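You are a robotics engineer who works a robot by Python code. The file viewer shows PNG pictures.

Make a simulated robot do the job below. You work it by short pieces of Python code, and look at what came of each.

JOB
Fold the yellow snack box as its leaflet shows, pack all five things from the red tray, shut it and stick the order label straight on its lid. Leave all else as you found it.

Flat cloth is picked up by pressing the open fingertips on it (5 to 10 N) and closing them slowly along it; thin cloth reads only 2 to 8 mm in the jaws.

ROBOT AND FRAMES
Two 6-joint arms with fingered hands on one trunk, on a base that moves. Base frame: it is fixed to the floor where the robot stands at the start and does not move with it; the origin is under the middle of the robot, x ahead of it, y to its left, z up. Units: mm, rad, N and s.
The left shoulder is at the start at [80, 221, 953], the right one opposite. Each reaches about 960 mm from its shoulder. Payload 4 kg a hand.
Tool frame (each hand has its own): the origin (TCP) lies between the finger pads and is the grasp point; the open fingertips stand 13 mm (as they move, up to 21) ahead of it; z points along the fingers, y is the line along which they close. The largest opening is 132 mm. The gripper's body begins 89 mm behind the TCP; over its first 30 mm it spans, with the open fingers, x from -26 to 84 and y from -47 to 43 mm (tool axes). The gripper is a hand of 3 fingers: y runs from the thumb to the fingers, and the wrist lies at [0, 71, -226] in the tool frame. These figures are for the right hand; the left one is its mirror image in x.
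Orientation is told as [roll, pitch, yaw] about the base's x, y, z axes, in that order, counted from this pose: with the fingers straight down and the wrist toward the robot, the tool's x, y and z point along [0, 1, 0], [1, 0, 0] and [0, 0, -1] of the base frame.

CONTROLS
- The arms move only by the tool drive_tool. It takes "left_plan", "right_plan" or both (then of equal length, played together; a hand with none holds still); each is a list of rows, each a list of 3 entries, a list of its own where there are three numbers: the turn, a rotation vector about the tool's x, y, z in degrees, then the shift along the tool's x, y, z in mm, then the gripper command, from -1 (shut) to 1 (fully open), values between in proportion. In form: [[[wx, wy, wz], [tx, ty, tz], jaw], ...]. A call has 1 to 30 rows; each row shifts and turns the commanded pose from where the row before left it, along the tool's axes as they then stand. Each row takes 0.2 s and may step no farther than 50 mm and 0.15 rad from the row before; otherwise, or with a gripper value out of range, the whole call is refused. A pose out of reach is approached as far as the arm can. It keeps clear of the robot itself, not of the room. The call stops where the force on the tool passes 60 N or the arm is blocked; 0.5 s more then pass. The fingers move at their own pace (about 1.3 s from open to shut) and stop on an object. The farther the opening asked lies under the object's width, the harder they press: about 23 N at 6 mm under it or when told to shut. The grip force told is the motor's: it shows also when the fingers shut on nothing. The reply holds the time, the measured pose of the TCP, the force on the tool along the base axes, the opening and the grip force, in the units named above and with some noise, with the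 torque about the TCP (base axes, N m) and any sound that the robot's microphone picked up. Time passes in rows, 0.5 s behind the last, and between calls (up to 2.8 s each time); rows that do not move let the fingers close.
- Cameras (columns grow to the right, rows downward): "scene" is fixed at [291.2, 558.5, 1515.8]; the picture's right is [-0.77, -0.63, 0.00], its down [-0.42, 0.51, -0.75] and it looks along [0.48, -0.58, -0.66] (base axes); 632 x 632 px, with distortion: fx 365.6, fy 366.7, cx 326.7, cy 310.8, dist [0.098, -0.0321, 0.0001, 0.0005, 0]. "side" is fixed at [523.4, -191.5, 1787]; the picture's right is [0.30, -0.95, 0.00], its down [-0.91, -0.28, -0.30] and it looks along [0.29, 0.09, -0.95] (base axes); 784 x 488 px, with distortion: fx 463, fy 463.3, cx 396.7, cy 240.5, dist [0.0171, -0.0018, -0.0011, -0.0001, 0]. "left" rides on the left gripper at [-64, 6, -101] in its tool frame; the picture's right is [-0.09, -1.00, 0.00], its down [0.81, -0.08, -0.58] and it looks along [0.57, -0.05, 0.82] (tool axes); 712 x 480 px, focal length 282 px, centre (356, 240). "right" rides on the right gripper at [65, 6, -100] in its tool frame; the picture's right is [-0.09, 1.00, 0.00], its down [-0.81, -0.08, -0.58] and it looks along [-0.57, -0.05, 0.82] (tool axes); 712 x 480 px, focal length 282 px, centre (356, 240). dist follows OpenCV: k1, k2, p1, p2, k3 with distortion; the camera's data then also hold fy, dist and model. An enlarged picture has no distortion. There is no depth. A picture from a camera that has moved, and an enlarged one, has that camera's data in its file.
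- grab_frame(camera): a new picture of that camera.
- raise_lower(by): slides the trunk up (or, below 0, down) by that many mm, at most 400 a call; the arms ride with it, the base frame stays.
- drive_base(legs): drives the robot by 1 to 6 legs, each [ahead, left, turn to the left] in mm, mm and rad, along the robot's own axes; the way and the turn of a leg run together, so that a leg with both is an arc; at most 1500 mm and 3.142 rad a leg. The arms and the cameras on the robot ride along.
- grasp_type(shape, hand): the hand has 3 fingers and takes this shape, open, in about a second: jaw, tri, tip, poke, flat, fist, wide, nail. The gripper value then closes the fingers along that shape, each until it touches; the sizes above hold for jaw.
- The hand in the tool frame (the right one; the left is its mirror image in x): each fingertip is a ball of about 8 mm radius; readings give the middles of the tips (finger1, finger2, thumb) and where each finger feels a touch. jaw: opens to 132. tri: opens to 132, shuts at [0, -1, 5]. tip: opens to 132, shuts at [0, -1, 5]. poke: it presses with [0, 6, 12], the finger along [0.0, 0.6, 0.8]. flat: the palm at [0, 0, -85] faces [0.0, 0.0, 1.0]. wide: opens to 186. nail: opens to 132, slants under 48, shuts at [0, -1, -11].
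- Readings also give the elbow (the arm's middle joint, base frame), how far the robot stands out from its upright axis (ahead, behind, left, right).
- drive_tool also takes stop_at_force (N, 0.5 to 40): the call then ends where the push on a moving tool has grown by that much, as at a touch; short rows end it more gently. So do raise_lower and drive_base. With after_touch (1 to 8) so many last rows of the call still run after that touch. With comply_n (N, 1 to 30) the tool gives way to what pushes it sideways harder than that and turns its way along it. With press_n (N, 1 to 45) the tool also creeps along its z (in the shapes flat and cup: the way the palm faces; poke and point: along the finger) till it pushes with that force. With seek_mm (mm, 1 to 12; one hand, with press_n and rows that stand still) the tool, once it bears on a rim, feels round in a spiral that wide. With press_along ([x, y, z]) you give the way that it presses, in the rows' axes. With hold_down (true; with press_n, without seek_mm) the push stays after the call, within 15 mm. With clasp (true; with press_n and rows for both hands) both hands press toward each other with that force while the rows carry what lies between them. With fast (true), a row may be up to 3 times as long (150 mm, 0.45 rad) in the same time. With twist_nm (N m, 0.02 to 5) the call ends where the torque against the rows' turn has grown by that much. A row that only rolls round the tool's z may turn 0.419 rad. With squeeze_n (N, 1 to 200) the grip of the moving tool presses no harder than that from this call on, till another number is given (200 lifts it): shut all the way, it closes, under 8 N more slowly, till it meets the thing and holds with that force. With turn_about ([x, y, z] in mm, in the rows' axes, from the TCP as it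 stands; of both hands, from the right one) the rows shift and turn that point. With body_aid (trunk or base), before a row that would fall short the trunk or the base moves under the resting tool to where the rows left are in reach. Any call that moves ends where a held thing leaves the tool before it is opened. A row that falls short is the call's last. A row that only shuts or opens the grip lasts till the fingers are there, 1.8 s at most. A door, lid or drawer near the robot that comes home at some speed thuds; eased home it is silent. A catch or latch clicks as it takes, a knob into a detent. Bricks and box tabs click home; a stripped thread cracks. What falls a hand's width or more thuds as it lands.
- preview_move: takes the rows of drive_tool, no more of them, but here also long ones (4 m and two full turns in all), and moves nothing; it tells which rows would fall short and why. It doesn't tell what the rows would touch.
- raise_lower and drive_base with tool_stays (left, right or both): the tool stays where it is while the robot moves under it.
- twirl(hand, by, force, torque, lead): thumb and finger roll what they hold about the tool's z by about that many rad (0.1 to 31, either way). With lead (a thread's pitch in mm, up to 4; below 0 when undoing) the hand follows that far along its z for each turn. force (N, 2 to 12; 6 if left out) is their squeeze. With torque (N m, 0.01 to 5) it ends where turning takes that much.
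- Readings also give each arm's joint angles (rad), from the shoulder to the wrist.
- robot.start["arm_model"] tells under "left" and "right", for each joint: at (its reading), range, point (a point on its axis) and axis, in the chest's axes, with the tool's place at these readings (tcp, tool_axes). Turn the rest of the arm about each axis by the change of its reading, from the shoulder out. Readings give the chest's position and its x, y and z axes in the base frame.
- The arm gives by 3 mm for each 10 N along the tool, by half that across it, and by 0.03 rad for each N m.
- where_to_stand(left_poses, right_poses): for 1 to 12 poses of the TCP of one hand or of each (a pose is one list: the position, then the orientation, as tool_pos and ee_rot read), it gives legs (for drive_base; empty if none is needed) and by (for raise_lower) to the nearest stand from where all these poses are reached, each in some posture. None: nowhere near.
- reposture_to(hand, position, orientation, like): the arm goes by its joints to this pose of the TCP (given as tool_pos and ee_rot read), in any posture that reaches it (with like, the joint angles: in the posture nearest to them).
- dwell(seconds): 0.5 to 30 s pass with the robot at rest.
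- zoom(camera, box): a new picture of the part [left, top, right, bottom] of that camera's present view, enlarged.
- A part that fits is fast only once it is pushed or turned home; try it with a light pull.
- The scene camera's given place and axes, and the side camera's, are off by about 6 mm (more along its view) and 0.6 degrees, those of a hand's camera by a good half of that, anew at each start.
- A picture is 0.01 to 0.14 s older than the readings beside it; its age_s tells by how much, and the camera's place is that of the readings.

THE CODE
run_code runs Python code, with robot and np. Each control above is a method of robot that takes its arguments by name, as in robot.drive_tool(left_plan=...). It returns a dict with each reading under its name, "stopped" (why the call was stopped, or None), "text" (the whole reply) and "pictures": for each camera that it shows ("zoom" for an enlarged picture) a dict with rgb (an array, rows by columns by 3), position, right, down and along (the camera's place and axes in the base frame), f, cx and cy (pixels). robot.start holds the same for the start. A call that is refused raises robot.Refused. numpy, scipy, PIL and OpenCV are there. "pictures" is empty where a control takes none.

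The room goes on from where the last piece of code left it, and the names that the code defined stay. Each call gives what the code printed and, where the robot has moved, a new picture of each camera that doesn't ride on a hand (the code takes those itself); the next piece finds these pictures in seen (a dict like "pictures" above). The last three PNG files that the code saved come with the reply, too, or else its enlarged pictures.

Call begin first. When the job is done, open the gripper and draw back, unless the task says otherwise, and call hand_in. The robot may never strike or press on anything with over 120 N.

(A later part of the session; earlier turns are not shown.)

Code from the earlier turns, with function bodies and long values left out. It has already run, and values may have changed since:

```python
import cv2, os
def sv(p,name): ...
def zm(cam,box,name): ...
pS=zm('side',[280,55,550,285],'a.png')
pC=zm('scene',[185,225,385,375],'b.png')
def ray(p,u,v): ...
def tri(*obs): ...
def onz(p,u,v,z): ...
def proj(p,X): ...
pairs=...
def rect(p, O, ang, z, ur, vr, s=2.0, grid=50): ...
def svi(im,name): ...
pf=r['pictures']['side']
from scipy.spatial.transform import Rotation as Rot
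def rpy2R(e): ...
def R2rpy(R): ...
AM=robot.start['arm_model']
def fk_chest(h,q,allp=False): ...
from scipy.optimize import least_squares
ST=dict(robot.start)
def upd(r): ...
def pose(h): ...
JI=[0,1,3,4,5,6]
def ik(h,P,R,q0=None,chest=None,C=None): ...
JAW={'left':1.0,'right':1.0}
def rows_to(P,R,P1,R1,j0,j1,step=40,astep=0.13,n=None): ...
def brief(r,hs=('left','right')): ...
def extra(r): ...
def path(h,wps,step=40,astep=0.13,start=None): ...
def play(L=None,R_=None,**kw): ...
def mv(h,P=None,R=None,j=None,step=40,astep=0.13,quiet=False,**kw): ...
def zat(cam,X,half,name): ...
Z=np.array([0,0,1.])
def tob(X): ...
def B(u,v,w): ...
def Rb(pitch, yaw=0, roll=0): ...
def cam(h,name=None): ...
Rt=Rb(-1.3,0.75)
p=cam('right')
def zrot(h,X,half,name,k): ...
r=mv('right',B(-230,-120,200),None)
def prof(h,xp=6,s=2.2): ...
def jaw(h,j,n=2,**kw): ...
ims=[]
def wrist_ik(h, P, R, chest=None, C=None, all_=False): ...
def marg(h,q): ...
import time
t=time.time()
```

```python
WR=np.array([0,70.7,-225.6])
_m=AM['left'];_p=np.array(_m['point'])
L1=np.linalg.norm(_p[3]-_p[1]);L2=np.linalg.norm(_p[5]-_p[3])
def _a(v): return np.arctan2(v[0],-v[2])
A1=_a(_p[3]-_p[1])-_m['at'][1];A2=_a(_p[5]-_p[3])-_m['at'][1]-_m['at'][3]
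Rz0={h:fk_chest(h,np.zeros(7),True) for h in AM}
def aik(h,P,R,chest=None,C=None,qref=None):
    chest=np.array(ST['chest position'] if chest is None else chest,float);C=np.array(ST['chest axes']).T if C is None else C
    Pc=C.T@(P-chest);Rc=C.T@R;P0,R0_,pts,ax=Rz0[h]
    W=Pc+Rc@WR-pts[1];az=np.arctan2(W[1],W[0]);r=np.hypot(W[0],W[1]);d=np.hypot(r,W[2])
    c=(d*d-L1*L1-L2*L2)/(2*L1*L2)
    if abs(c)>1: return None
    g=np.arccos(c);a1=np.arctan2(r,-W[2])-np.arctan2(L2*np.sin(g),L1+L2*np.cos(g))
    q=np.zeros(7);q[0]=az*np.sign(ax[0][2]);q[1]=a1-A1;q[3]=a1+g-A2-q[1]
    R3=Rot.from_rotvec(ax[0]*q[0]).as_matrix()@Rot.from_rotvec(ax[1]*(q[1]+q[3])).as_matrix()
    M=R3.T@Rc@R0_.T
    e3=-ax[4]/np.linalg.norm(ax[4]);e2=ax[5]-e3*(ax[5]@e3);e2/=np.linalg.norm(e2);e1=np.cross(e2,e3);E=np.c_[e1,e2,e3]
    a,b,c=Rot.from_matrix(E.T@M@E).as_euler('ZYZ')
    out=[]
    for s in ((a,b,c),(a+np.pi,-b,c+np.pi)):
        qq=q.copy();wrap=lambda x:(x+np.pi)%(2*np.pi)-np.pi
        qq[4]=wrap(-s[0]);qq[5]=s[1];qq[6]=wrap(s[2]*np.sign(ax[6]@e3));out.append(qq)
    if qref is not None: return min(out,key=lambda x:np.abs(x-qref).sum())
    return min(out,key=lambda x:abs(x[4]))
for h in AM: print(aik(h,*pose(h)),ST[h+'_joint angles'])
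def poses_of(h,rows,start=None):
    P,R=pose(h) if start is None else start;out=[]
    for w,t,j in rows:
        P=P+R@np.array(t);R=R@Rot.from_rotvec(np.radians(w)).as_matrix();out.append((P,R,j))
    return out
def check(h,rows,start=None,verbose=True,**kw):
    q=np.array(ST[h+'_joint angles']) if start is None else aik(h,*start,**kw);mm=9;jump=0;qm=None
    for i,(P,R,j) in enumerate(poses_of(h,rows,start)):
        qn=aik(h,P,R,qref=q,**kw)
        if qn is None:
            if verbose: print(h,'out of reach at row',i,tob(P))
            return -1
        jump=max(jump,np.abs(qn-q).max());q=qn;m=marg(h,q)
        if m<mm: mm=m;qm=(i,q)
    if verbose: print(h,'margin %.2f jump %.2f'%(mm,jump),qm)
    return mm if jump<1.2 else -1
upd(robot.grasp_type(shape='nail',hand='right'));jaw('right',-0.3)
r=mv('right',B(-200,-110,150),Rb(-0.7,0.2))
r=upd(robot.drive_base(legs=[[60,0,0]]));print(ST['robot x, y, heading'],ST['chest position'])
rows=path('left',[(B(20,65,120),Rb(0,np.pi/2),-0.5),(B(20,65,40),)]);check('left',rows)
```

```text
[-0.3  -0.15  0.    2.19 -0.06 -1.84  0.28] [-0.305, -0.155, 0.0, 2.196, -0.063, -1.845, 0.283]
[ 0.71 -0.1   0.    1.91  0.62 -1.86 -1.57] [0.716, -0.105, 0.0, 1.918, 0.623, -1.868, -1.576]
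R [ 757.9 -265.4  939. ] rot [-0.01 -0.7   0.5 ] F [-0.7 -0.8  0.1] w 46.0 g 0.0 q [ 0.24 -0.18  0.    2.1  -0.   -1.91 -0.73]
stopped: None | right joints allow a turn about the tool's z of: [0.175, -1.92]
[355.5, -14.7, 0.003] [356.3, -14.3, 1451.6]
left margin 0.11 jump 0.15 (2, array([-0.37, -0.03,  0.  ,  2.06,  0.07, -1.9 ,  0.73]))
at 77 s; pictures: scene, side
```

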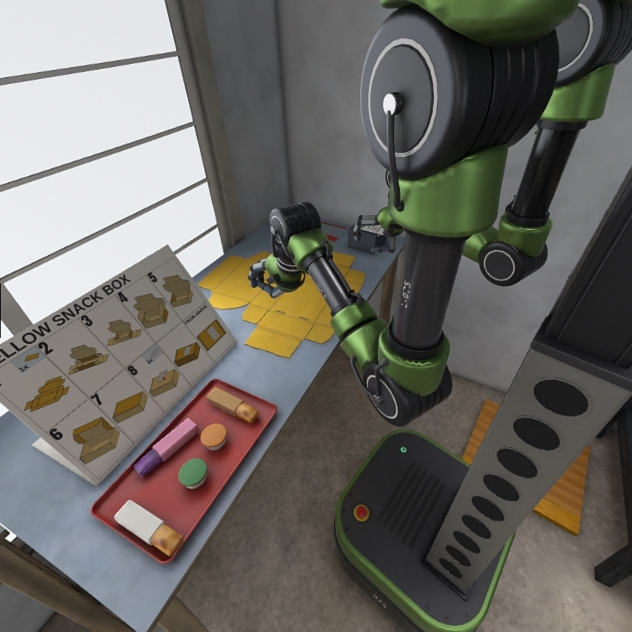

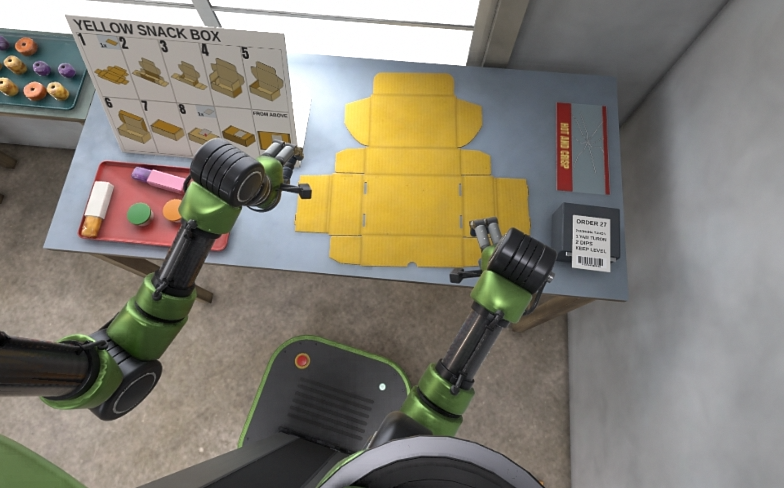

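```python
def tips(h):
    P,R=pose(h);return np.array([tob(P+R@np.array(t)) for t in ST[h+'_fingertips']])
r=play(rows);brief(r,('left',))
pl=cam('left','a.png')
r=mv('left',B(20,65,0),None,step=5,stop_at_force=3);print(tips('left'),ST['left_fingertips'])
print(r['text'])
```

```text
L [923.7 -37.3 827.6] rot [-0.   -0.    1.86] F [-0.3 -0.2  0. ] w 32.1 g 0.1 q [-0.37  0.34  0.    1.18  0.6  -1.12  2.07]
stopped: None | left joints allow a turn about the tool's z of: [1.571, -0.698]
L [922.7 -37.6 817.6] rot [-0.   -0.    1.86] F [-0.3  0.7  0.9] w 33.0 g 0.1 q [-0.37  0.34  0.    1.15  0.61 -1.1   2.05]
stopped: stopped in row 4 (left hand): the force on the tool changed by as much as was asked; the commanded pose now lies on the row's line, as far along as the tool got | left joints allow a turn about the tool's z of: [1.396, -0.698] / stopped in row 4 (left hand): the force on the tool changed by as much as was asked; the commanded pose now lies on the row's line, as far along as the tool got
[[32.92 90.15 22.06]
 [ 9.03 89.51 22.04]
 [21.72 39.18 23.85]] [[-11.5, 24.6, 5.6], [12.4, 24.1, 5.6], [0.0, -26.3, 3.7]]
time_s: 82.9
left_tool_pos: [922.7, -37.6, 817.6]
left_ee_rot: [-0.001, -0.002, 1.863]
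left_force: [-0.3, 0.7, 0.9]
left_wrist_torque: [-0.02, 0.02, -0.01]
left_width: 33.0
left_finger_force: 0.1
left_shape: jaw
left_fingertips: [[-11.5, 24.6, 5.6], [12.4, 24.1, 5.6], [0.0, -26.3, 3.7]]
left_touch: [-, -, [-0.2, -28.9, 15.4]]
left_joint angles: [-0.37, 0.339, 0.0, 1.148, 0.607, -1.1, 2.051]
left_elbow: [583.6, 149.4, 1110.5]
right_tool_pos: [818.5, -265.6, 938.5]
right_ee_rot: [-0.005, -0.703, 0.499]
right_force: [0.1, -0.3, -0.6]
right_wrist_torque: [0.0, 0.02, 0.0]
right_width: 46.0
right_finger_force: 0.0
right_shape: nail
right_fingertips: [[12.3, 31.4, -9.9], [-12.1, 31.4, -9.9], [-0.5, -31.8, -12.6]]
right_joint angles: [0.246, -0.178, 0.0, 2.098, 0.0, -1.911, -0.735]
right_elbow: [412.6, -227.1, 1076.7]
left joints allow a turn about the tool's z of: [1.396, -0.698]
trunk travel left (down, up): [-705.0, 135.0]
robot x, y, heading: [355.5, -14.7, 0.003]
stands out: [653.0, 290.0, 313.0, 343.0]
chest position: [359.8, -14.5, 1452.3]
chest axes: [[1.0, 0.0054, -0.0025], [-0.0054, 1.0, 0.0007], [0.0025, -0.0007, 1.0]]
stopped in row 4 (left hand): the force on the tool changed by as much as was asked; the commanded pose now lies on the row's line, as far along as the tool got
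at 83 s; pictures: scene, side, a.png
```

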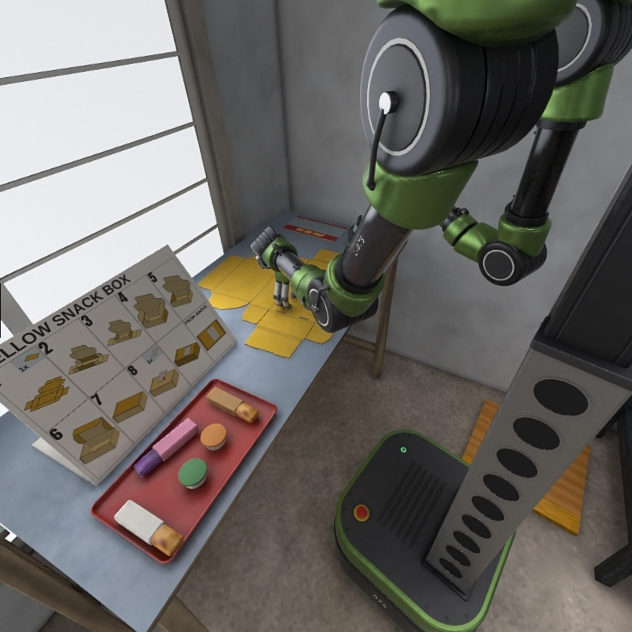

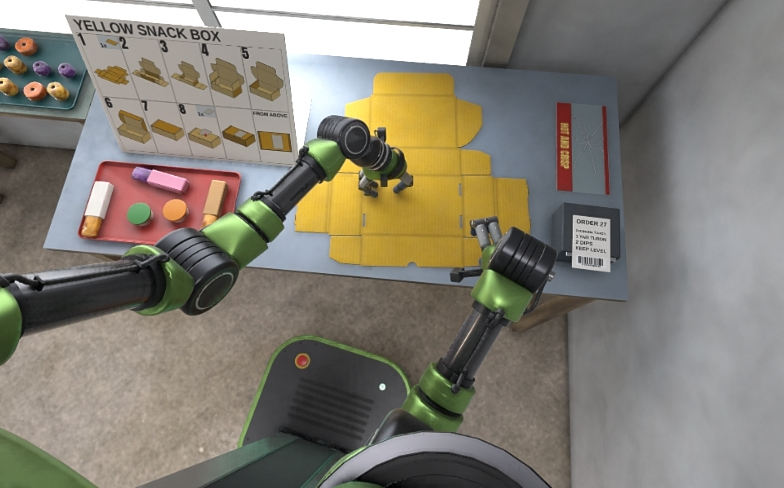

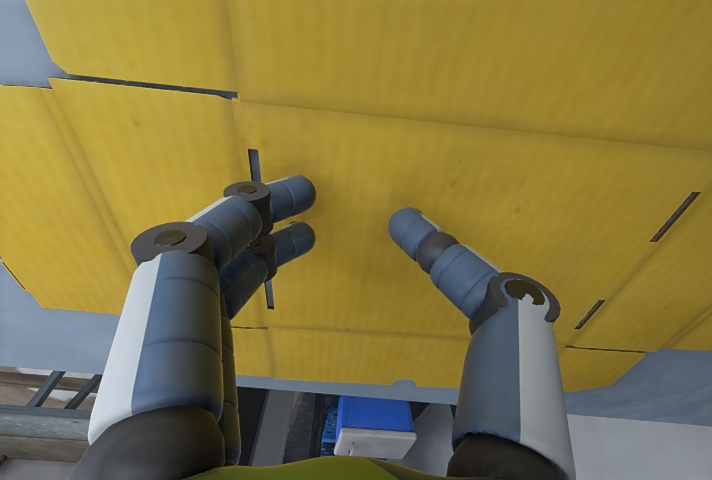

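```python
def wtips(h):
    P,R=pose(h);return np.array([P+R@np.array(t) for t in ST[h+'_fingertips']])
def overlay(p,pts,name,r=8,col=(255,0,0)):
    im=np.ascontiguousarray(p['rgb']).astype('uint8').copy()
    for X in pts:
        c=proj(p,X)[0];d=(X-p['position'])@p['along']
        if d>0: cv2.circle(im,(int(round(c[0])),int(round(c[1]))),max(2,int(round(r*p['f']/d))),col,1)
    svi(im,name)
p1=zat('side',B(20,50,20),42,'a.png');overlay(p1,wtips('left'),'a.png')
p2=zat('scene',B(20,50,20),55,'b.png');overlay(p2,wtips('left'),'b.png')
p3=cam('left');overlay(p3,wtips('left'),'c.png')
for z in (790,796,802):
    print(z,[tob(onz(pl,*uv,z)) for uv in [(253,150),(270,308),(696,192),(655,240),(601,300),(579,328),(404,380)]])
```

```text
790 [array([ 38.72, 117.79,   0.  ]), array([-76.75, 118.42,   0.  ]), array([  39.04, -116.93,    0.  ]), array([   7.38, -117.2 ,    0.  ]), array([ -44.92, -115.71,    0.  ]), array([ -75.95, -117.26,    0.  ]), array([-163.85,    2.29,    0.  ])]
796 [array([ 40.8 , 115.77,   6.  ]), array([-69.69, 116.37,   6.  ]), array([  41.1 , -108.83,    6.  ]), array([  10.81, -109.09,    6.  ]), array([ -39.23, -107.66,    6.  ]), array([ -68.92, -109.15,    6.  ]), array([-153.04,    5.25,    6.  ])]
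802 [array([ 42.88, 113.75,  12.  ]), array([-62.63, 114.32,  12.  ]), array([  43.17, -100.74,   12.  ]), array([  14.24, -100.98,   12.  ]), array([-33.55, -99.62,  12.  ]), array([ -61.9 , -101.04,   12.  ]), array([-142.23,    8.21,   12.  ])]
at 83 s; pictures: a.png, b.png, c.png
```

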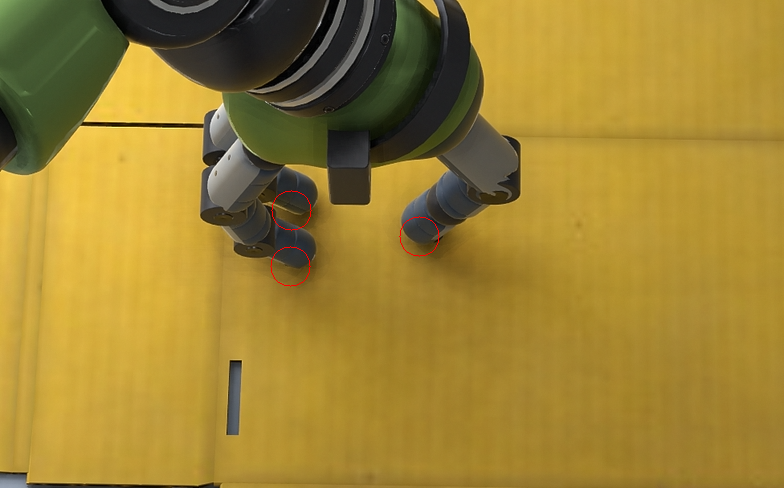

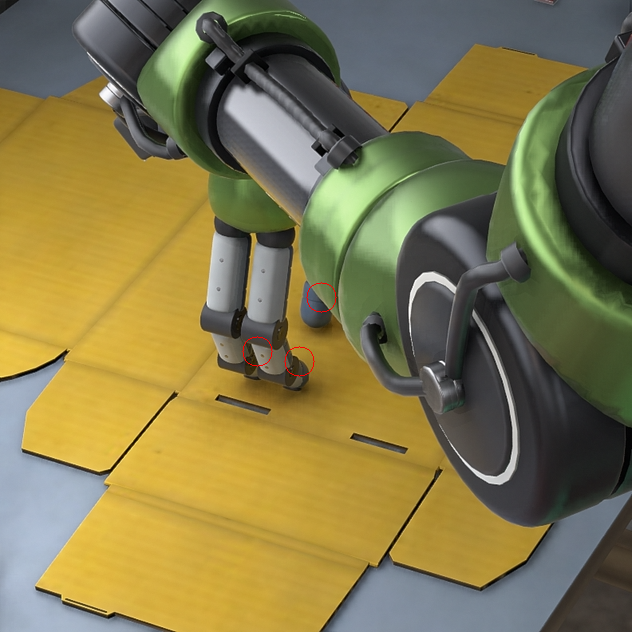

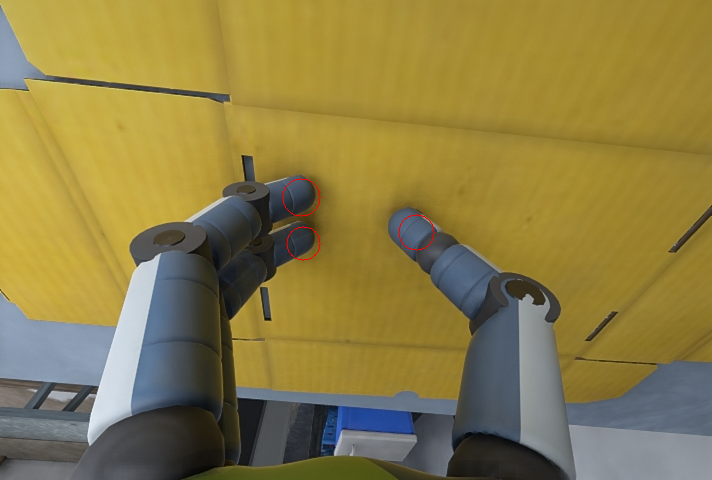

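```python
def adj(p,x):
    q=dict(p);Rr=Rot.from_rotvec(x[3:6]).as_matrix()
    q['position']=np.array(p['position'])+x[:3]
    for k in('right','down','along'): q[k]=Rr@np.array(p[k])
    return q
pts={k:[('S',a),('C',b)] for k,(a,b) in pairs.items()}
# slot ends, seen by side zoom pS, scene zoom pC and the left hand camera pl
pts.update({'LB1':[('S',(287,268.5)),('C',(285.5,349.5)),('H',(253,150))],'LF2':[('S',(282.5,363.5)),('C',(390,378)),('H',(270,308))],
'RB1':[('S',(488.5,272)),('C',(383.5,226.5)),('H',(696,192))],'RB2':[('S',(489,298)),('C',(408.5,231.5)),('H',(655,240))],
'RF1':[('S',(490,339.5)),('C',(450.5,242)),('H',(601,300))],'RF2':[('S',(490.5,367)),('C',(477.5,247.5)),('H',(579,328))]})
names=list(pts);X0=np.array([onz(pS,*pts[k][0][1],801)[:2] for k in names])
wt=wtips('left')
def res(x):
    cs={'S':adj(pS,x[0:6]),'C':adj(pC,x[6:12]),'H':adj(pl,x[12:18])};z=x[18];X=x[19:].reshape(-1,2);r=[]
    for i,k in enumerate(names):
        for c,uv in pts[k]: r+=list((proj(cs[c],np.r_[X[i],z])[0]-uv)/(1.0 if c!='H' else 1.5))
    a=adj(p1,x[0:6]);b=adj(p2,x[6:12])
    r+=list((proj(a,wt[1])[0]-(295,247))/4)+list((proj(a,wt[0])[0]-(297,188))/4)+list((proj(b,wt[1])[0]-(293,372))/6)
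    r+=list(x[0:3]/7)+list(x[3:6]/0.01)+list(x[6:9]/7)+list(x[9:12]/0.01)+list(x[12:15]/3)+list(x[15:18]/0.006)+[(z-801.5)/1]
    return np.array(r)
s=least_squares(res,np.r_[np.zeros(18),801,X0.ravel()],x_scale='jac');x=s.x
print(x[:3],np.degrees(x[3:6]),x[6:9],np.degrees(x[9:12]),x[12:15],np.degrees(x[15:18]),x[18],np.sqrt(np.mean(s.fun**2)))
CAL={'side':x[0:6].copy(),'scene':x[6:12].copy()}
X=dict(zip(names,x[19:].reshape(-1,2)))
sl=np.array([X[k] for k in ['slotLB','slotLF','slotRB','slotRF']]);d=sl[0]+sl[1]-sl[2]-sl[3]
ang=np.arctan2(-d[0],d[1]);O=np.r_[sl.mean(0),798.5];U=np.array([np.cos(ang),np.sin(ang),0]);V=np.array([-np.sin(ang),np.cos(ang),0])
print(O,np.degrees(ang))
for k in names: print(k,tob(np.r_[X[k],801.5]))
def zm(cam,box,name):
    r=robot.zoom(camera=cam,box=box); p=r['pictures']['zoom']
    if name: sv(p,name)
    return adj(p,CAL[cam]) if cam in CAL else p
svi(rect(adj(pS,CAL['side']),O,ang,801.5,(-170,370),(-290,290),2,20),'a.png')
```

```text
[ 1.11  1.83 -5.66] [-0.13  0.37  0.2 ] [-1.63  1.37  4.24] [-0.08 -0.17 -0.25] [ 0.95 -1.97  1.24] [-0.11  0.06  0.08] 801.4039198859036 0.47542212483155577
[ 909.04 -106.86  798.5 ] 16.49811065817902
slotLB [ 39.22 108.8    3.  ]
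slotLF [-39.22 109.37   3.  ]
slotRB [  38.91 -109.13    3.  ]
slotRF [ -38.91 -109.04    3.  ]
LinnerB [ 67.86 262.33   3.  ]
LinnerF [-67.93 261.45   3.  ]
RinnerB [  67.36 -261.51    3.  ]
RinnerF [ -67.72 -260.98    3.  ]
notch [-134.69    1.88    3.  ]
LB1 [ 53.79 109.     3.  ]
LF2 [-54.05 109.25   3.  ]
RB1 [  53.78 -108.92    3.  ]
RB2 [  24.26 -109.23    3.  ]
RF1 [ -24.15 -108.47    3.  ]
RF2 [ -53.95 -109.51    3.  ]
at 83 s; pictures: a.png
```

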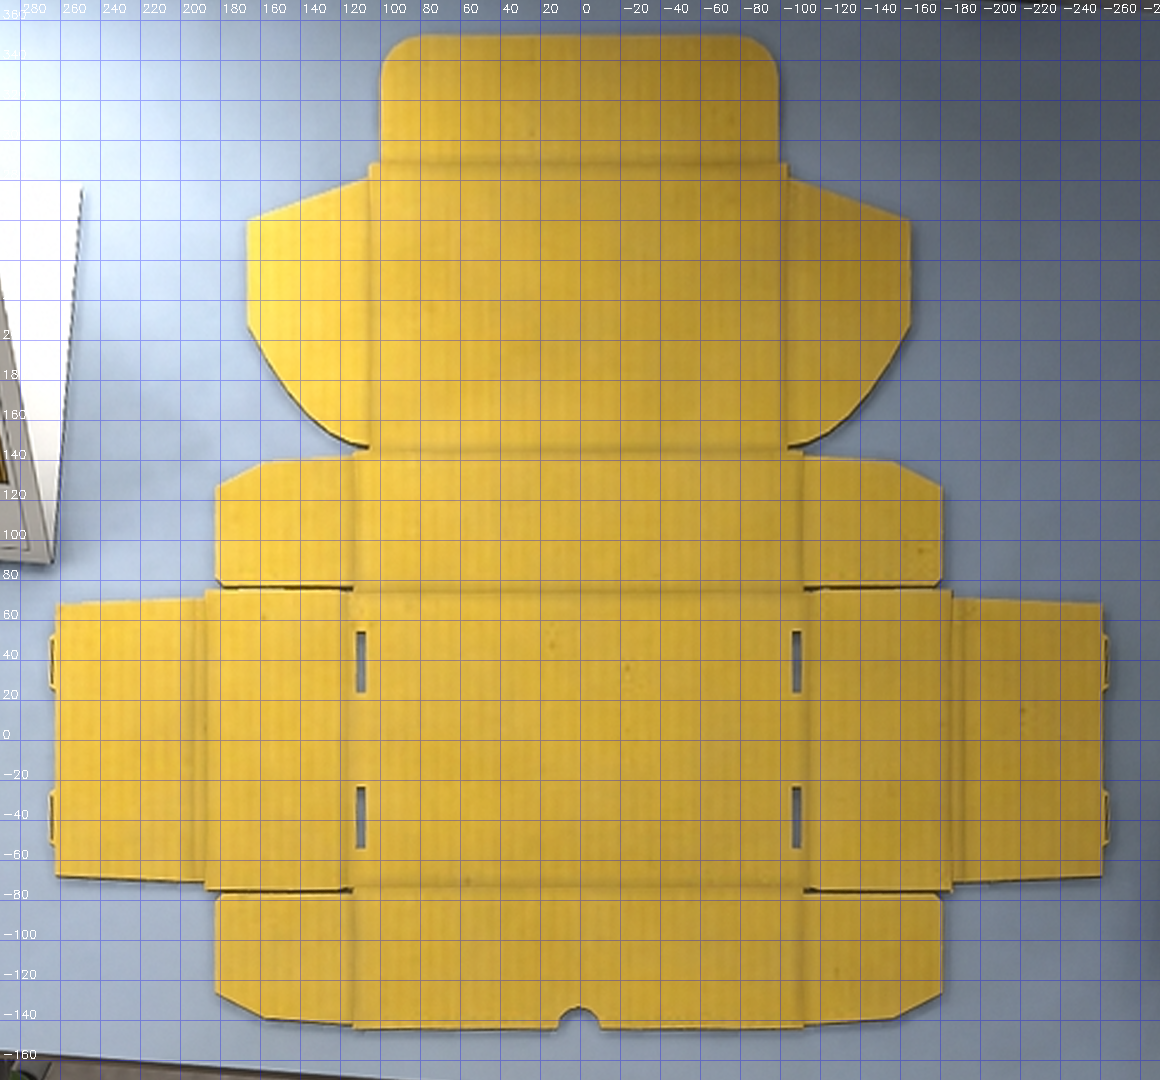

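```python
def press(h,n,rows=3,**kw):
    rr=[[[0,0,0],[0,0,0],JAW[h]]]*rows
    r=upd(robot.drive_tool(**{h+'_plan':rr},press_n=n,**kw));return r
r=press('left',10,5,hold_down=True);brief(r,('left',));print(ST.get('left_touch'),tips('left'))
def at(X,R,off): return np.array(X)-R@np.array(off,float)
TH=np.array([0,-32,-12.])
Rt=Rb(-0.62,0)
rows=path('right',[(at(B(-162,-70,60),Rt,TH),Rt),(at(B(-162,-70,20),Rt,TH),)]);check('right',rows)
r=play(None,rows)
r=mv('right',at(B(-162,-70,4),Rt,TH),None,step=2,stop_at_force=2);print(tips('right'),ST.get('right_touch'))
zrot('right',B(-155,-70,5),60,'a.png',1)
```

```text
L [922.4 -39.1 817.7] rot [-0.   -0.    1.86] F [-1.7  0.1  9.1] w 32.6 g 0.1 q [-0.37  0.34  0.    1.14  0.61 -1.1   2.05]
stopped: None | left joints allow a turn about the tool's z of: [1.396, -0.698]
[[-10.9, 23.8, 13.9], [11.8, 23.6, 13.9], [-0.2, -27.1, 14.9]] [[43.36 85.98 14.25]
 [19.65 86.58 14.8 ]
 [32.07 36.58 15.28]]
right margin 0.14 jump 0.15 (0, array([ 0.16, -0.2 ,  0.  ,  2.05, -0.01, -1.87, -0.59]))
R [ 806.8 -212.2  818.4] rot [ 0.   -0.62  0.28] F [0.5 0.6 2.2] w 45.1 g 0.1 q [ 0.   -0.22  0.    1.8  -0.02 -1.66 -0.28]
stopped: stopped in row 9 (right hand): the force on the tool changed by as much as was asked; the commanded pose now lies on the row's line, as far along as the tool got | right joints allow a turn about the tool's z of: [5.76, -5.585] / stopped in row 9 (right hand): the force on the tool changed by as much as was asked; the commanded pose now lies on the row's line, as far along as the tool got
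[[-108.08  -59.77   46.2 ]
 [-108.2   -84.17   46.2 ]
 [-161.15  -72.3    11.68]] [None, None, [-0.3, -35.8, -4.7]]
at 89 s; pictures: scene, side, a.png
```

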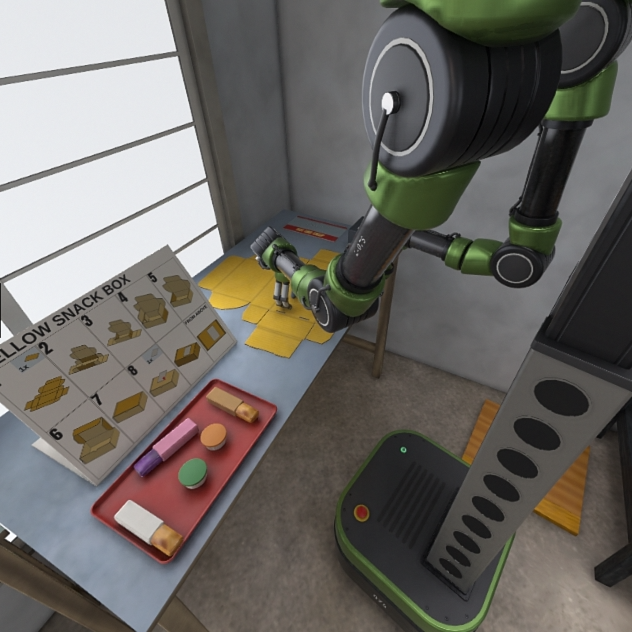

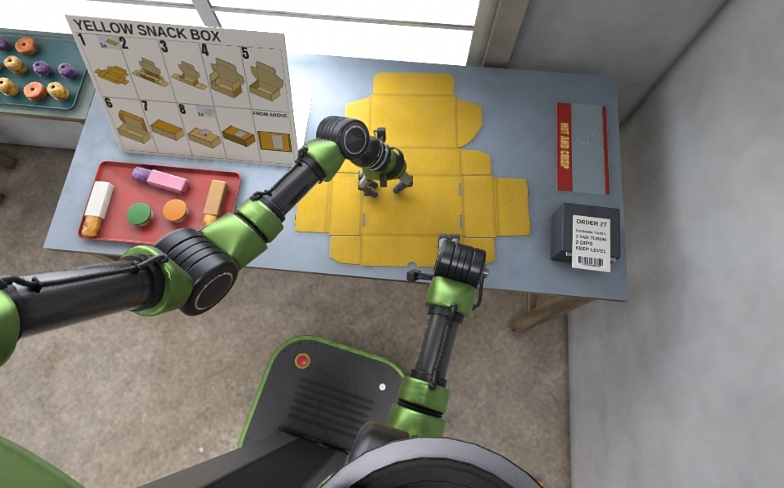

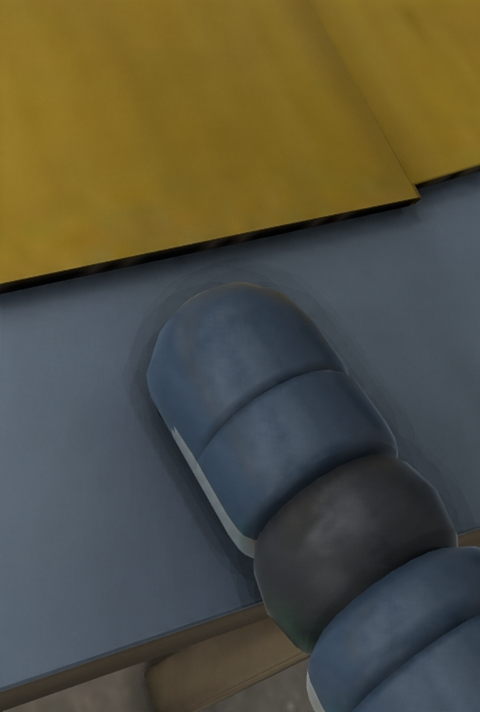

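```python
O[2]=801.0
def touch(h):
    P,R=pose(h);return [None if t is None else tob(P+R@np.array(t)) for t in (ST.get(h+'_touch') or [])]
_upd=upd
def upd(r):
    for h in('left','right'): ST.pop(h+'_touch',None)
    return _upd(r)
def rel(h,du=0,dv=0,dw=0,n=None,step=5,j=None,**kw):
    P,R=pose(h);j=JAW[h] if j is None else j
    rows=rows_to(P,R,P+du*U+dv*V+dw*Z,R,j,j,step,n=n)
    return play(rows if h=='left' else None,rows if h=='right' else None,**kw)
def Fb(h): f=np.array(ST[h+'_force']);return np.array([f@U,f@V,f[2]])
def st(h,r=None): print(h[0],'tcp',tob(pose(h)[0]),'tips',tips(h).round(1).tolist(),'F',Fb(h),'touch',[None if t is None else t.round(1).tolist() for t in touch(h)],'' if r is None else (r['stopped'] or '')[:60], '' if r is None else ' '.join(l for l in r['text'].split('\n') if 'sound' in l or 'heard' in l or 'click' in l))
for i in range(5):
    r=rel('right',du=4,n=2);st('right',r)
    if abs(Fb('right')[0])>7: break
zrot('right',B(-145,-70,5),60,'a.png',1);st('left')
```

```text
r tcp [-126.85  -71.77   17.3 ] tips [[-106.9, -59.6, 43.5], [-107.0, -84.0, 43.6], [-160.1, -72.1, 9.2]] F [-1.38  0.62  4.4 ] touch [None, None, [-158.9, -71.6, -0.2]]  
r tcp [-120.63  -72.26   16.6 ] tips [[-100.7, -60.0, 42.8], [-100.8, -84.4, 42.9], [-153.9, -72.6, 8.5]] F [-2.12 -0.1   4.9 ] touch [None, None, [-150.8, -72.3, -0.5]]  
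r tcp [-118.13  -71.22   16.3 ] tips [[-98.2, -59.0, 42.5], [-98.2, -83.4, 42.5], [-151.4, -71.6, 8.2]] F [-1.32 -0.23  4.  ] touch [None, None, [-148.7, -70.8, -1.1]]  
r tcp [-115.78  -70.67   16.5 ] tips [[-95.7, -58.4, 42.6], [-95.8, -82.8, 42.6], [-149.1, -71.1, 8.6]] F [-5.22 -1.79  7.9 ] touch [None, None, [-144.4, -70.8, -0.4]]  
r tcp [-113.43  -70.84   16.8 ] tips [[-93.3, -58.6, 42.8], [-93.3, -83.0, 42.9], [-147.3, -70.7, 7.4]] F [-7.71 -1.37  9.1 ] touch [None, None, [-141.6, -71.1, 0.9]]  
l tcp [35.02 62.38 17.2 ] tips [[47.0, 87.8, 13.6], [22.5, 88.3, 12.1], [34.5, 36.6, 13.8]] F [1.47 0.4  8.7 ] touch [[44.4, 87.1, 2.5], [22.2, 86.7, 1.8], [33.4, 34.2, 2.1]]
at 93 s; pictures: scene, side, a.png
```

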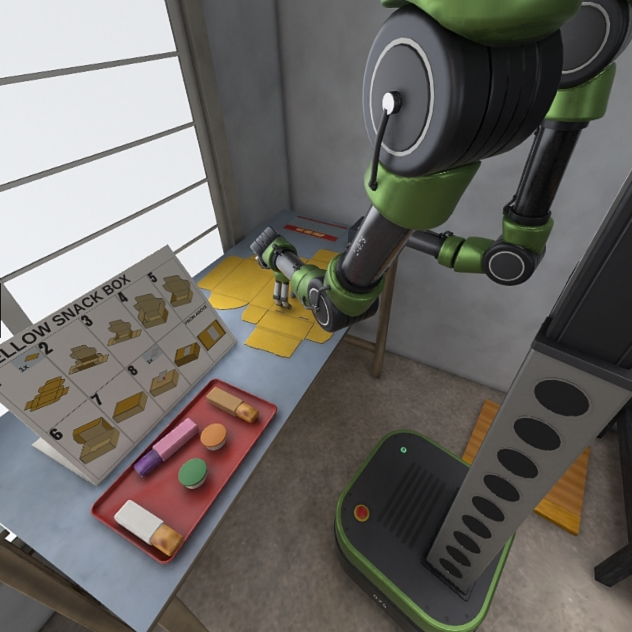

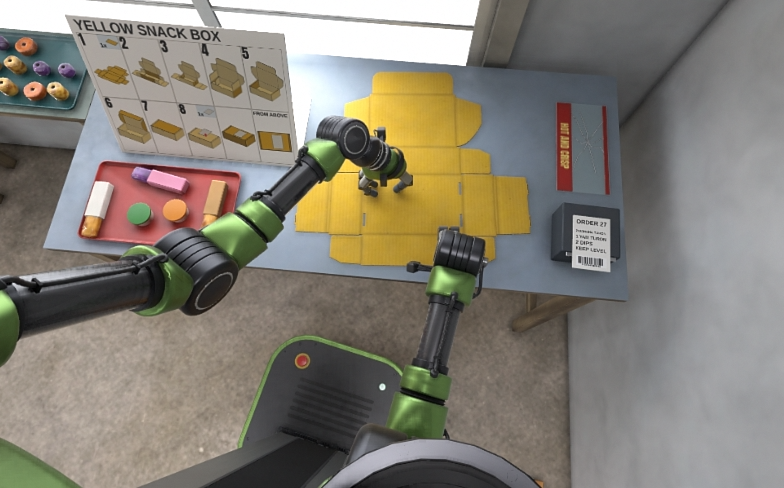

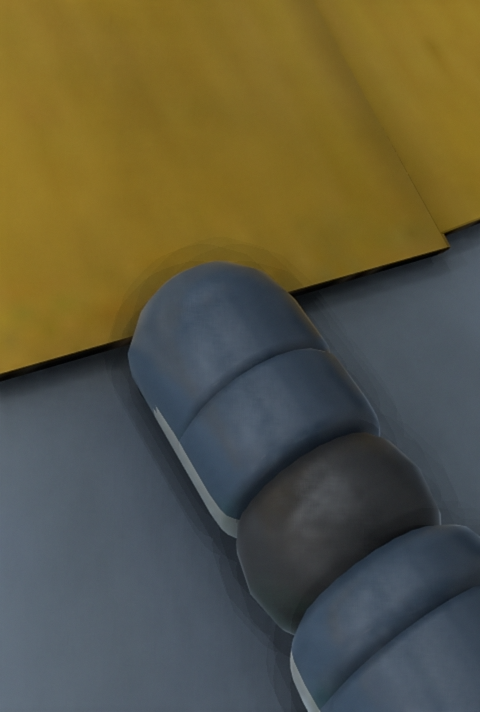

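```python
for i in range(3):
    r=rel('right',du=1.5,dw=3.5,n=2);st('right',r)
zrot('right',B(-145,-70,5),60,'a.png',1)
```

```text
r tcp [-111.26  -72.32   18.7 ] tips [[-91.2, -60.0, 44.8], [-91.2, -84.4, 44.8], [-145.3, -72.3, 8.0]] F [-7.27 -3.06  3.6 ] touch [None, None, [-139.9, -72.5, 0.6]]  
r tcp [-107.46  -72.51   20.7 ] tips [[-87.5, -60.2, 46.9], [-87.5, -84.6, 46.9], [-140.5, -72.6, 12.9]] F [-3.93 -0.61 -0.7 ] touch [None, None, [-133.8, -68.0, 2.9]]  
r tcp [-104.46  -71.21   26.1 ] tips [[-84.7, -59.0, 52.4], [-84.8, -83.4, 52.5], [-137.5, -71.3, 18.1]] F [0.29 0.64 0.2 ] touch []
at 96 s; pictures: scene, side, a.png
```

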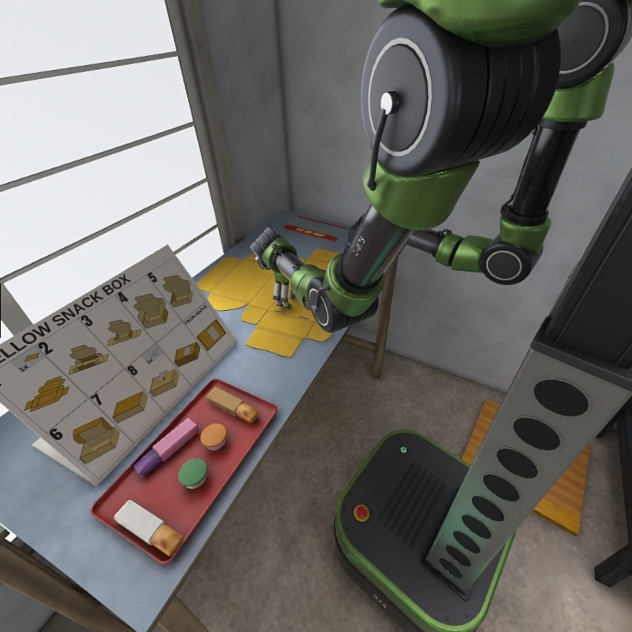

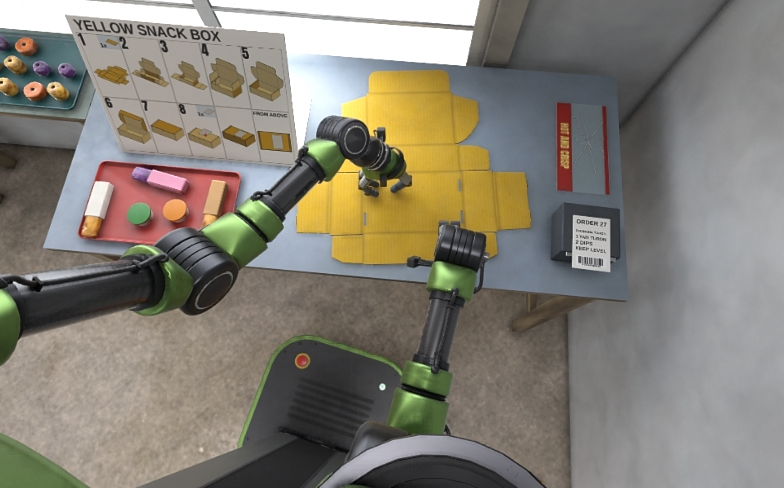

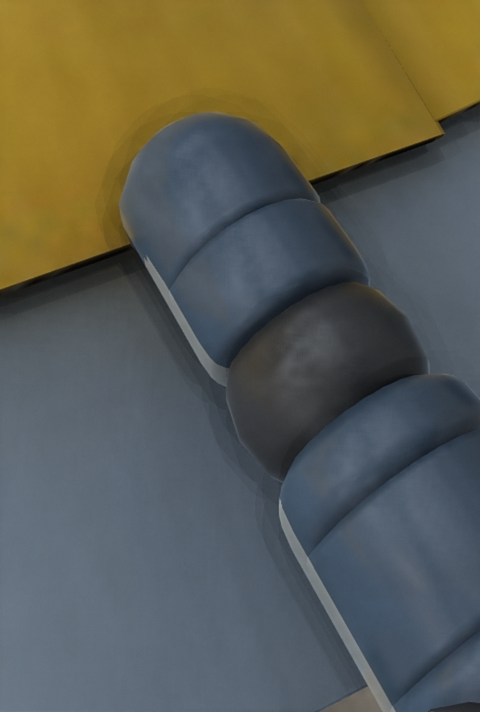

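```python
r=play(path('left',[(B(40,40,60),None),(None,None,1.0)]),path('right',[(B(-200,-150,120),None)]))
pT=adj(robot.grab_frame(camera='side')['pictures']['side'],CAL['side'])
e1=onz(adj(pf,CAL['side']),46,247,801);e2=onz(adj(pf,CAL['side']),627,299,801);d=e1-e2
print(e1,e2,np.degrees(np.arctan2(-d[0],d[1])))
# box model: name:(parent, hinge point, axis, polygon)
def mir(poly): return [(u,-v) for u,v in poly]
earF=[(-77,112.5),(-77,178),(-81,181.5),(-127,181.5),(-139,158),(-142,112.5)];earB=[(-u,v) for u,v in earF]
outer=[(-75,115.5),(-75,186.5),(75,186.5),(75,115.5)];spc=[(-71,186.5),(-71,193),(71,193),(71,186.5)]
inner=[(-71,193),(-68,261.5),(68,261.5),(71,193)]
dust=[(147,104),(152,122),(163,135),(185,153),(207,166),(260,166),(280,104)]
BOX={'base':(None,None,None,[(-74,-115.5),(-74,115.5),(74,115.5),(74,-115.5)]),
'front':('base',(-74,0),(0,1),[(-74,-112.5),(-74,112.5),(-144,112.5),(-144,10),(-134,0),(-144,-10),(-144,-112.5)]),
'back':('base',(74,0),(0,-1),[(74,-112.5),(74,112.5),(144.5,112.5),(144.5,-112.5)]),
'lid':('back',(144.5,0),(0,-1),[(144.5,-104),(144.5,104),(288,104),(288,-104)]),
'tuck':('lid',(288,0),(0,-1),[(288,-99.5),(288,99.5),(335,99.5),(347,94),(352.5,82),(352.5,-82),(347,-94),(335,-99.5)])}
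for s_,sg,f in(('L',1,lambda p:p),('R',-1,mir)):
    BOX['eF'+s_]=('front',(0,sg*112.5),(sg,0),f(earF));BOX['eB'+s_]=('back',(0,sg*112.5),(sg,0),f(earB))
    BOX['o'+s_]=('base',(0,sg*115.5),(sg,0),f(outer));BOX['s'+s_]=('o'+s_,(0,sg*186.5),(sg,0),f(spc));BOX['i'+s_]=('s'+s_,(0,sg*193),(sg,0),f(inner))
    BOX['d'+s_]=('lid',(0,sg*104),(sg,0),f(dust))
BS={k:0.0 for k in BOX if k!='base'};BS.update(x=O[0],y=O[1],th=np.degrees(ang))
def frames(s):
    F={'base':(Rot.from_euler('z',s['th'],degrees=True).as_matrix(),np.array([s['x'],s['y'],802.5]))}
    for k,(par,hp,ax,poly) in BOX.items():
        if par is None: continue
        Rp,tp=F[par];Rh=Rot.from_rotvec(np.r_[ax,0]*np.radians(s[k])).as_matrix();h=np.r_[hp,0.]
        F[k]=(Rp@Rh,Rp@(h-Rh@h)+tp)
    return F
def bpt(k,u,v,t=0,s=None):
    R,tt=frames(BS if s is None else s)[k];return R@np.array([u,v,t],float)+tt
def polys(s,t=0):
    F=frames(s);out={k:np.c_[np.array(BOX[k][3]),np.full(len(BOX[k][3]),t)]@F[k][0].T+F[k][1] for k in BOX}
    for i,(a,b) in enumerate([(1,1),(1,-1),(-1,1),(-1,-1)]):
        out['slot%d'%i]=np.array([(a*24,b*106.7,1.5),(a*54,b*106.7,1.5),(a*54,b*111.3,1.5),(a*24,b*111.3,1.5)])@F['base'][0].T+F['base'][1]
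    return out
def draw(p,s=None,name=None,keys=None):
    im=np.ascontiguousarray(p['rgb']).astype('uint8').copy()
    for k,P in polys(BS if s is None else s).items():
        if keys and k not in keys: continue
        if np.min((P-p['position'])@p['along'])<10: continue
        cv2.polylines(im,[np.round(proj(p,P)*8).astype('int32')],True,(255,0,60),1,cv2.LINE_AA,3)
    if name: svi(im,name)
    return im
def ymask(p):
    hsv=cv2.cvtColor(np.ascontiguousarray(p['rgb']).astype('uint8'),cv2.COLOR_RGB2HSV)
    return ((hsv[...,0]>=16)&(hsv[...,0]<=30)&(hsv[...,1]>140)&(hsv[...,2]>50)).astype('uint8')
from scipy.ndimage import map_coordinates
def fit(ps_,free,keys,s=None,t=1.0):
    s=dict(BS if s is None else s);DT=[]
    for p in ps_:
        m=ymask(p);DT.append(np.where(m>0,cv2.distanceTransform(m,cv2.DIST_L2,5)-0.5,0.5-cv2.distanceTransform(1-m,cv2.DIST_L2,5)))
    def samp(s):
        P=polys(s,t);out=[]
        for k in keys:
            A=P[k];n=len(A)
            for i in range(n):
                if not k.startswith('slot'):
                    a=np.array(BOX[k][3][i]);b=np.array(BOX[k][3][(i+1)%n]);hs=[(BOX[c][1],BOX[c][2]) for c in BOX if c!='base' and (c==k or BOX[c][0]==k)]
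                    if any(abs((a-hp)@np.array([ax[1],ax[0]]))<.1 and abs((b-hp)@np.array([ax[1],ax[0]]))<.1 for hp,ax in hs): continue
                    m=max(1,int(np.linalg.norm(a-b)/8))
                else: m=3
                for f in (np.arange(m)+.5)/m: out.append(A[i]*(1-f)+A[(i+1)%n]*f)
        return np.array(out)
    def res(x):
        s2=dict(s);s2.update(zip(free,x));P=samp(s2);r=[]
        for p,D in zip(ps_,DT):
            q=proj(p,P);r.append(map_coordinates(D,[q[:,1],q[:,0]],order=1,mode='nearest')*((P-p['position'])@p['along']).round(-2).clip(50)/p['f'])
        return np.concatenate(r)
    x=np.array([s[k] for k in free],float)
    for fs in (10,4,1.5):
        x0=x.copy();o=least_squares(lambda d:res(x0+d-100),np.full(len(x),100.),loss='cauchy',f_scale=fs,diff_step=2e-3,max_nfev=25);x=x0+o.x-100
    s.update(zip(free,map(float,x)));print({k:round(s[k],1) for k in free},'inl %.2f'%np.mean(np.abs(o.fun)<2));return s
def sideview(half=115,c=None): return zat('side',np.array([BS['x'],BS['y'],830])+60*U if c is None else c,half,None)
def sceneview(half=95,c=None): return zat('scene',np.array([BS['x'],BS['y'],850])+30*U if c is None else c,half,None)
p=sideview();BS['th']+=3.5
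BS=fit([p],['x','y','th'],['front','eFL','eFR','iL','iR','dL','dR','tuck','eBL','eBR']);draw(p,name='a.png');
```

```text
[571.08 629.33 801.  ] [ 839.56 -603.92  801.  ] 12.282083059336385
{'x': 913.9, 'y': -105.2, 'th': 18.8} inl 0.77
at 97 s; pictures: scene, side, a.png
```

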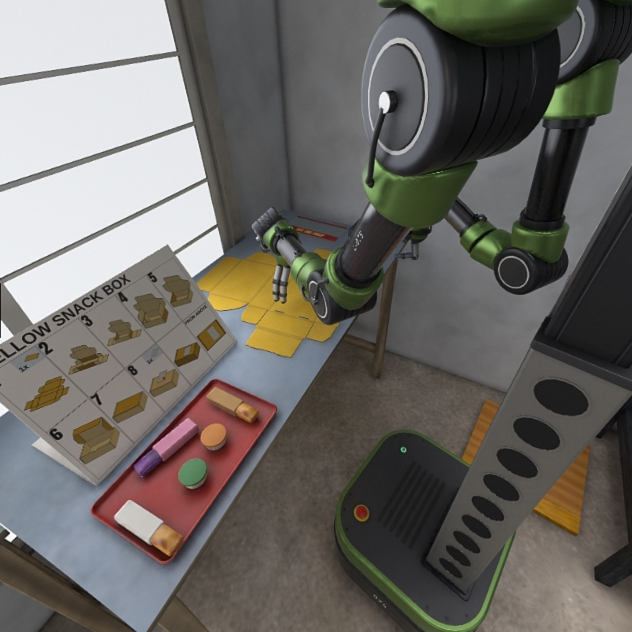

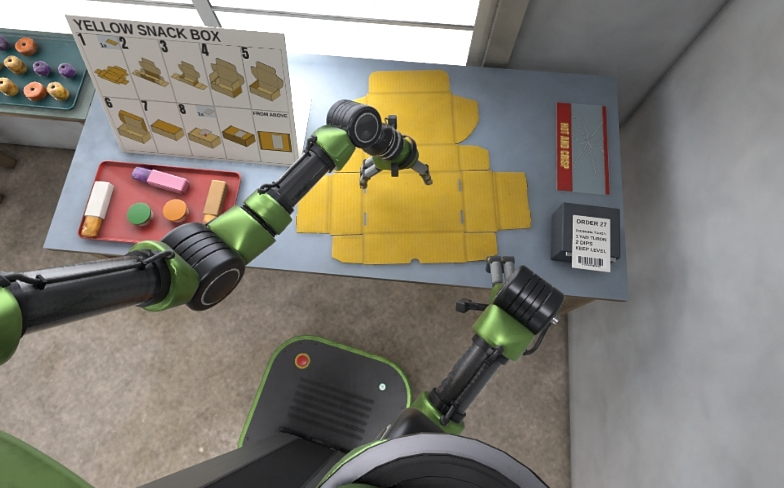

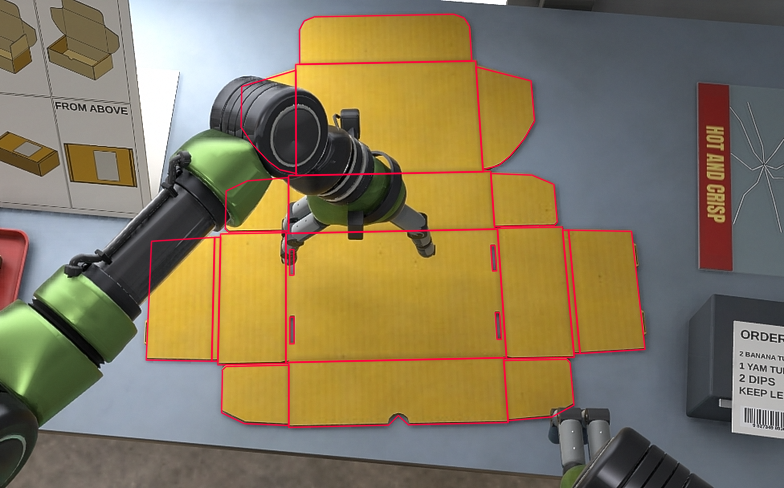

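```python
def setframe(s=None):
    global O,ang,U,V
    s=BS if s is None else s
    O=np.array([s['x'],s['y'],801.]);ang=np.radians(s['th']);U=np.array([np.cos(ang),np.sin(ang),0]);V=np.array([-np.sin(ang),np.cos(ang),0])
setframe()
TN=np.array([np.cos(np.radians(12.28)),np.sin(np.radians(12.28)),0]);TL=np.array([-TN[1],TN[0],0]);TD=691.9
r=mv('right',B(-250,-200,150),Rb(-0.8,0.2),quiet=True)
r=upd(robot.drive_base(legs=[[-50,0,0]]));print(ST['robot x, y, heading'])
rows=path('left',[(B(45,15,45),Rb(0,np.pi/2)),(B(45,15,25),)]);check('left',rows);play(rows)
r=mv('left',B(45,15,8),None,step=2,stop_at_force=3,quiet=True);st('left',r)
r=press('left',8,4,hold_down=True);st('left',r)
Ot=O+TN*(TD+45-O@TN)+TL*35;dth=np.radians(12.28)-ang
P,R=pose('left');Rz=Rot.from_euler('z',dth).as_matrix()
rows=path('left',[(Ot+Rz@(P-O),Rz@R)],step=8);check('left',rows)
r=play(rows,press_n=8,hold_down=True);st('left',r)
BS.update(x=Ot[0],y=Ot[1],th=12.28);setframe()
p=sideview();BS=fit([p],['x','y','th'],['front','eFL','eFR','iL','iR','dL','dR','tuck','eBL','eBR']);draw(p,name='a.png');setframe();print(O@TN-TD)
```

```text
[309.0, -13.8, 0.006]
left margin 0.35 jump 0.27 (2, array([-0.38,  0.68,  0.  ,  0.6 ,  0.67, -0.91,  1.95]))
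l tcp [44.57 12.02 14.4 ] tips [[56.9, 85.6, 9.0], [32.5, 85.6, 9.1], [44.2, -62.8, 9.9]] F [0.77 1.64 0.8 ] touch [[56.6, 86.3, 1.8], [33.4, 86.0, 2.3], [44.2, -62.7, 1.2]] stopped in row 9 (left hand): the force on the tool changed  
l tcp [44.19 11.52 13.4 ] tips [[56.0, 87.0, 8.9], [32.6, 86.1, 7.8], [43.9, -63.3, 8.4]] F [-0.88  0.51 10.4 ] touch [[55.3, 86.2, 2.6], [33.0, 86.7, 2.1], [43.4, -63.0, 1.8]]  
left margin 0.26 jump 0.09 (0, array([-0.39,  0.71,  0.  ,  0.51,  0.7 , -0.85,  1.9 ]))
l tcp [-82.09  56.39  12.9 ] tips [[-62.3, 130.2, 8.3], [-85.5, 131.6, 7.5], [-90.3, -18.0, 8.1]] F [ 3.72 -1.79  9.  ] touch [[-63.1, 130.5, 1.8], [-85.0, 133.0, 1.7], [-90.2, -18.2, 2.0]]  
{'x': 845.9, 'y': -105.0, 'th': 17.5} inl 0.69
112.27347348079093
at 110 s; pictures: scene, side, a.png
```

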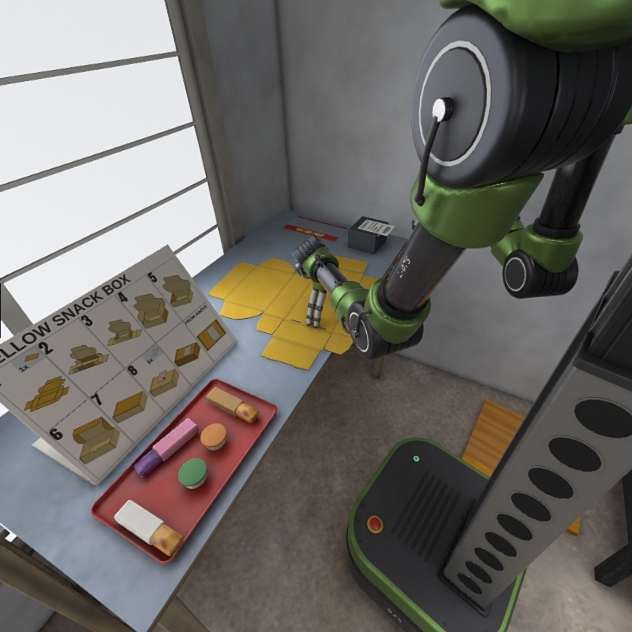

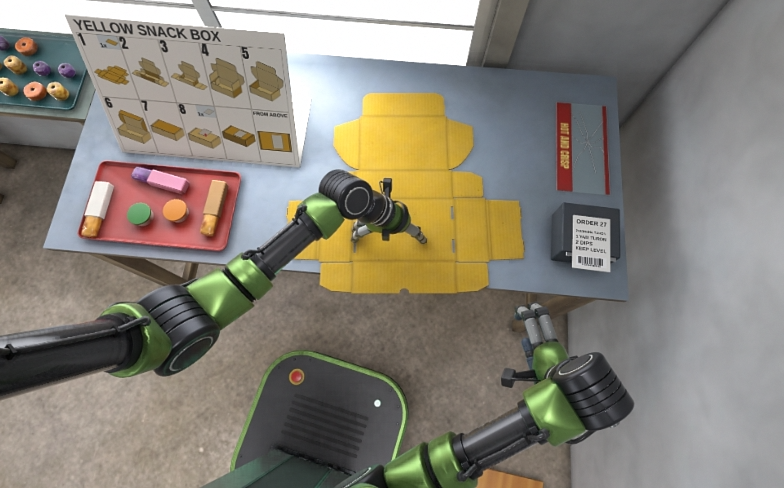

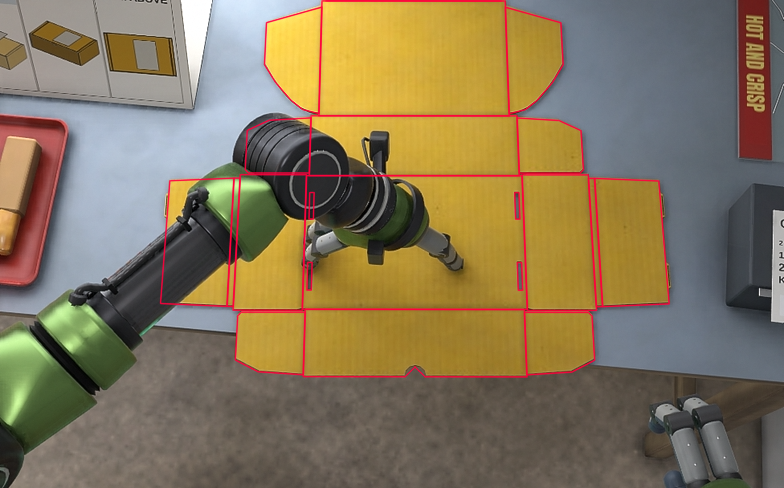

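```python
upd(robot.grasp_type(shape='jaw',hand='right'));JAW['right']=1
Rt=Rb(-1.5,0)
rows=path('right',[(B(-215,-40,90),Rt,-0.3),(B(-190,-40,3),),(B(-133,-40,2),)],step=25);check('right',rows)
r=play(None,rows);st('right',r)
zrot('right',B(-133,-40,2),110,'a.png',1);
```

```text
right margin 0.23 jump 0.18 (0, array([ 0.77, -0.32,  0.  ,  2.16,  0.18, -1.78, -1.23]))
r tcp [-225.58 -168.68  136.8 ] tips [[-200.6, -151.6, 165.3], [-196.0, -175.3, 165.7], [-244.4, -172.7, 100.7]] F [-0.22 -0.35  0.2 ] touch []
at 112 s; pictures: scene, side, a.png
```

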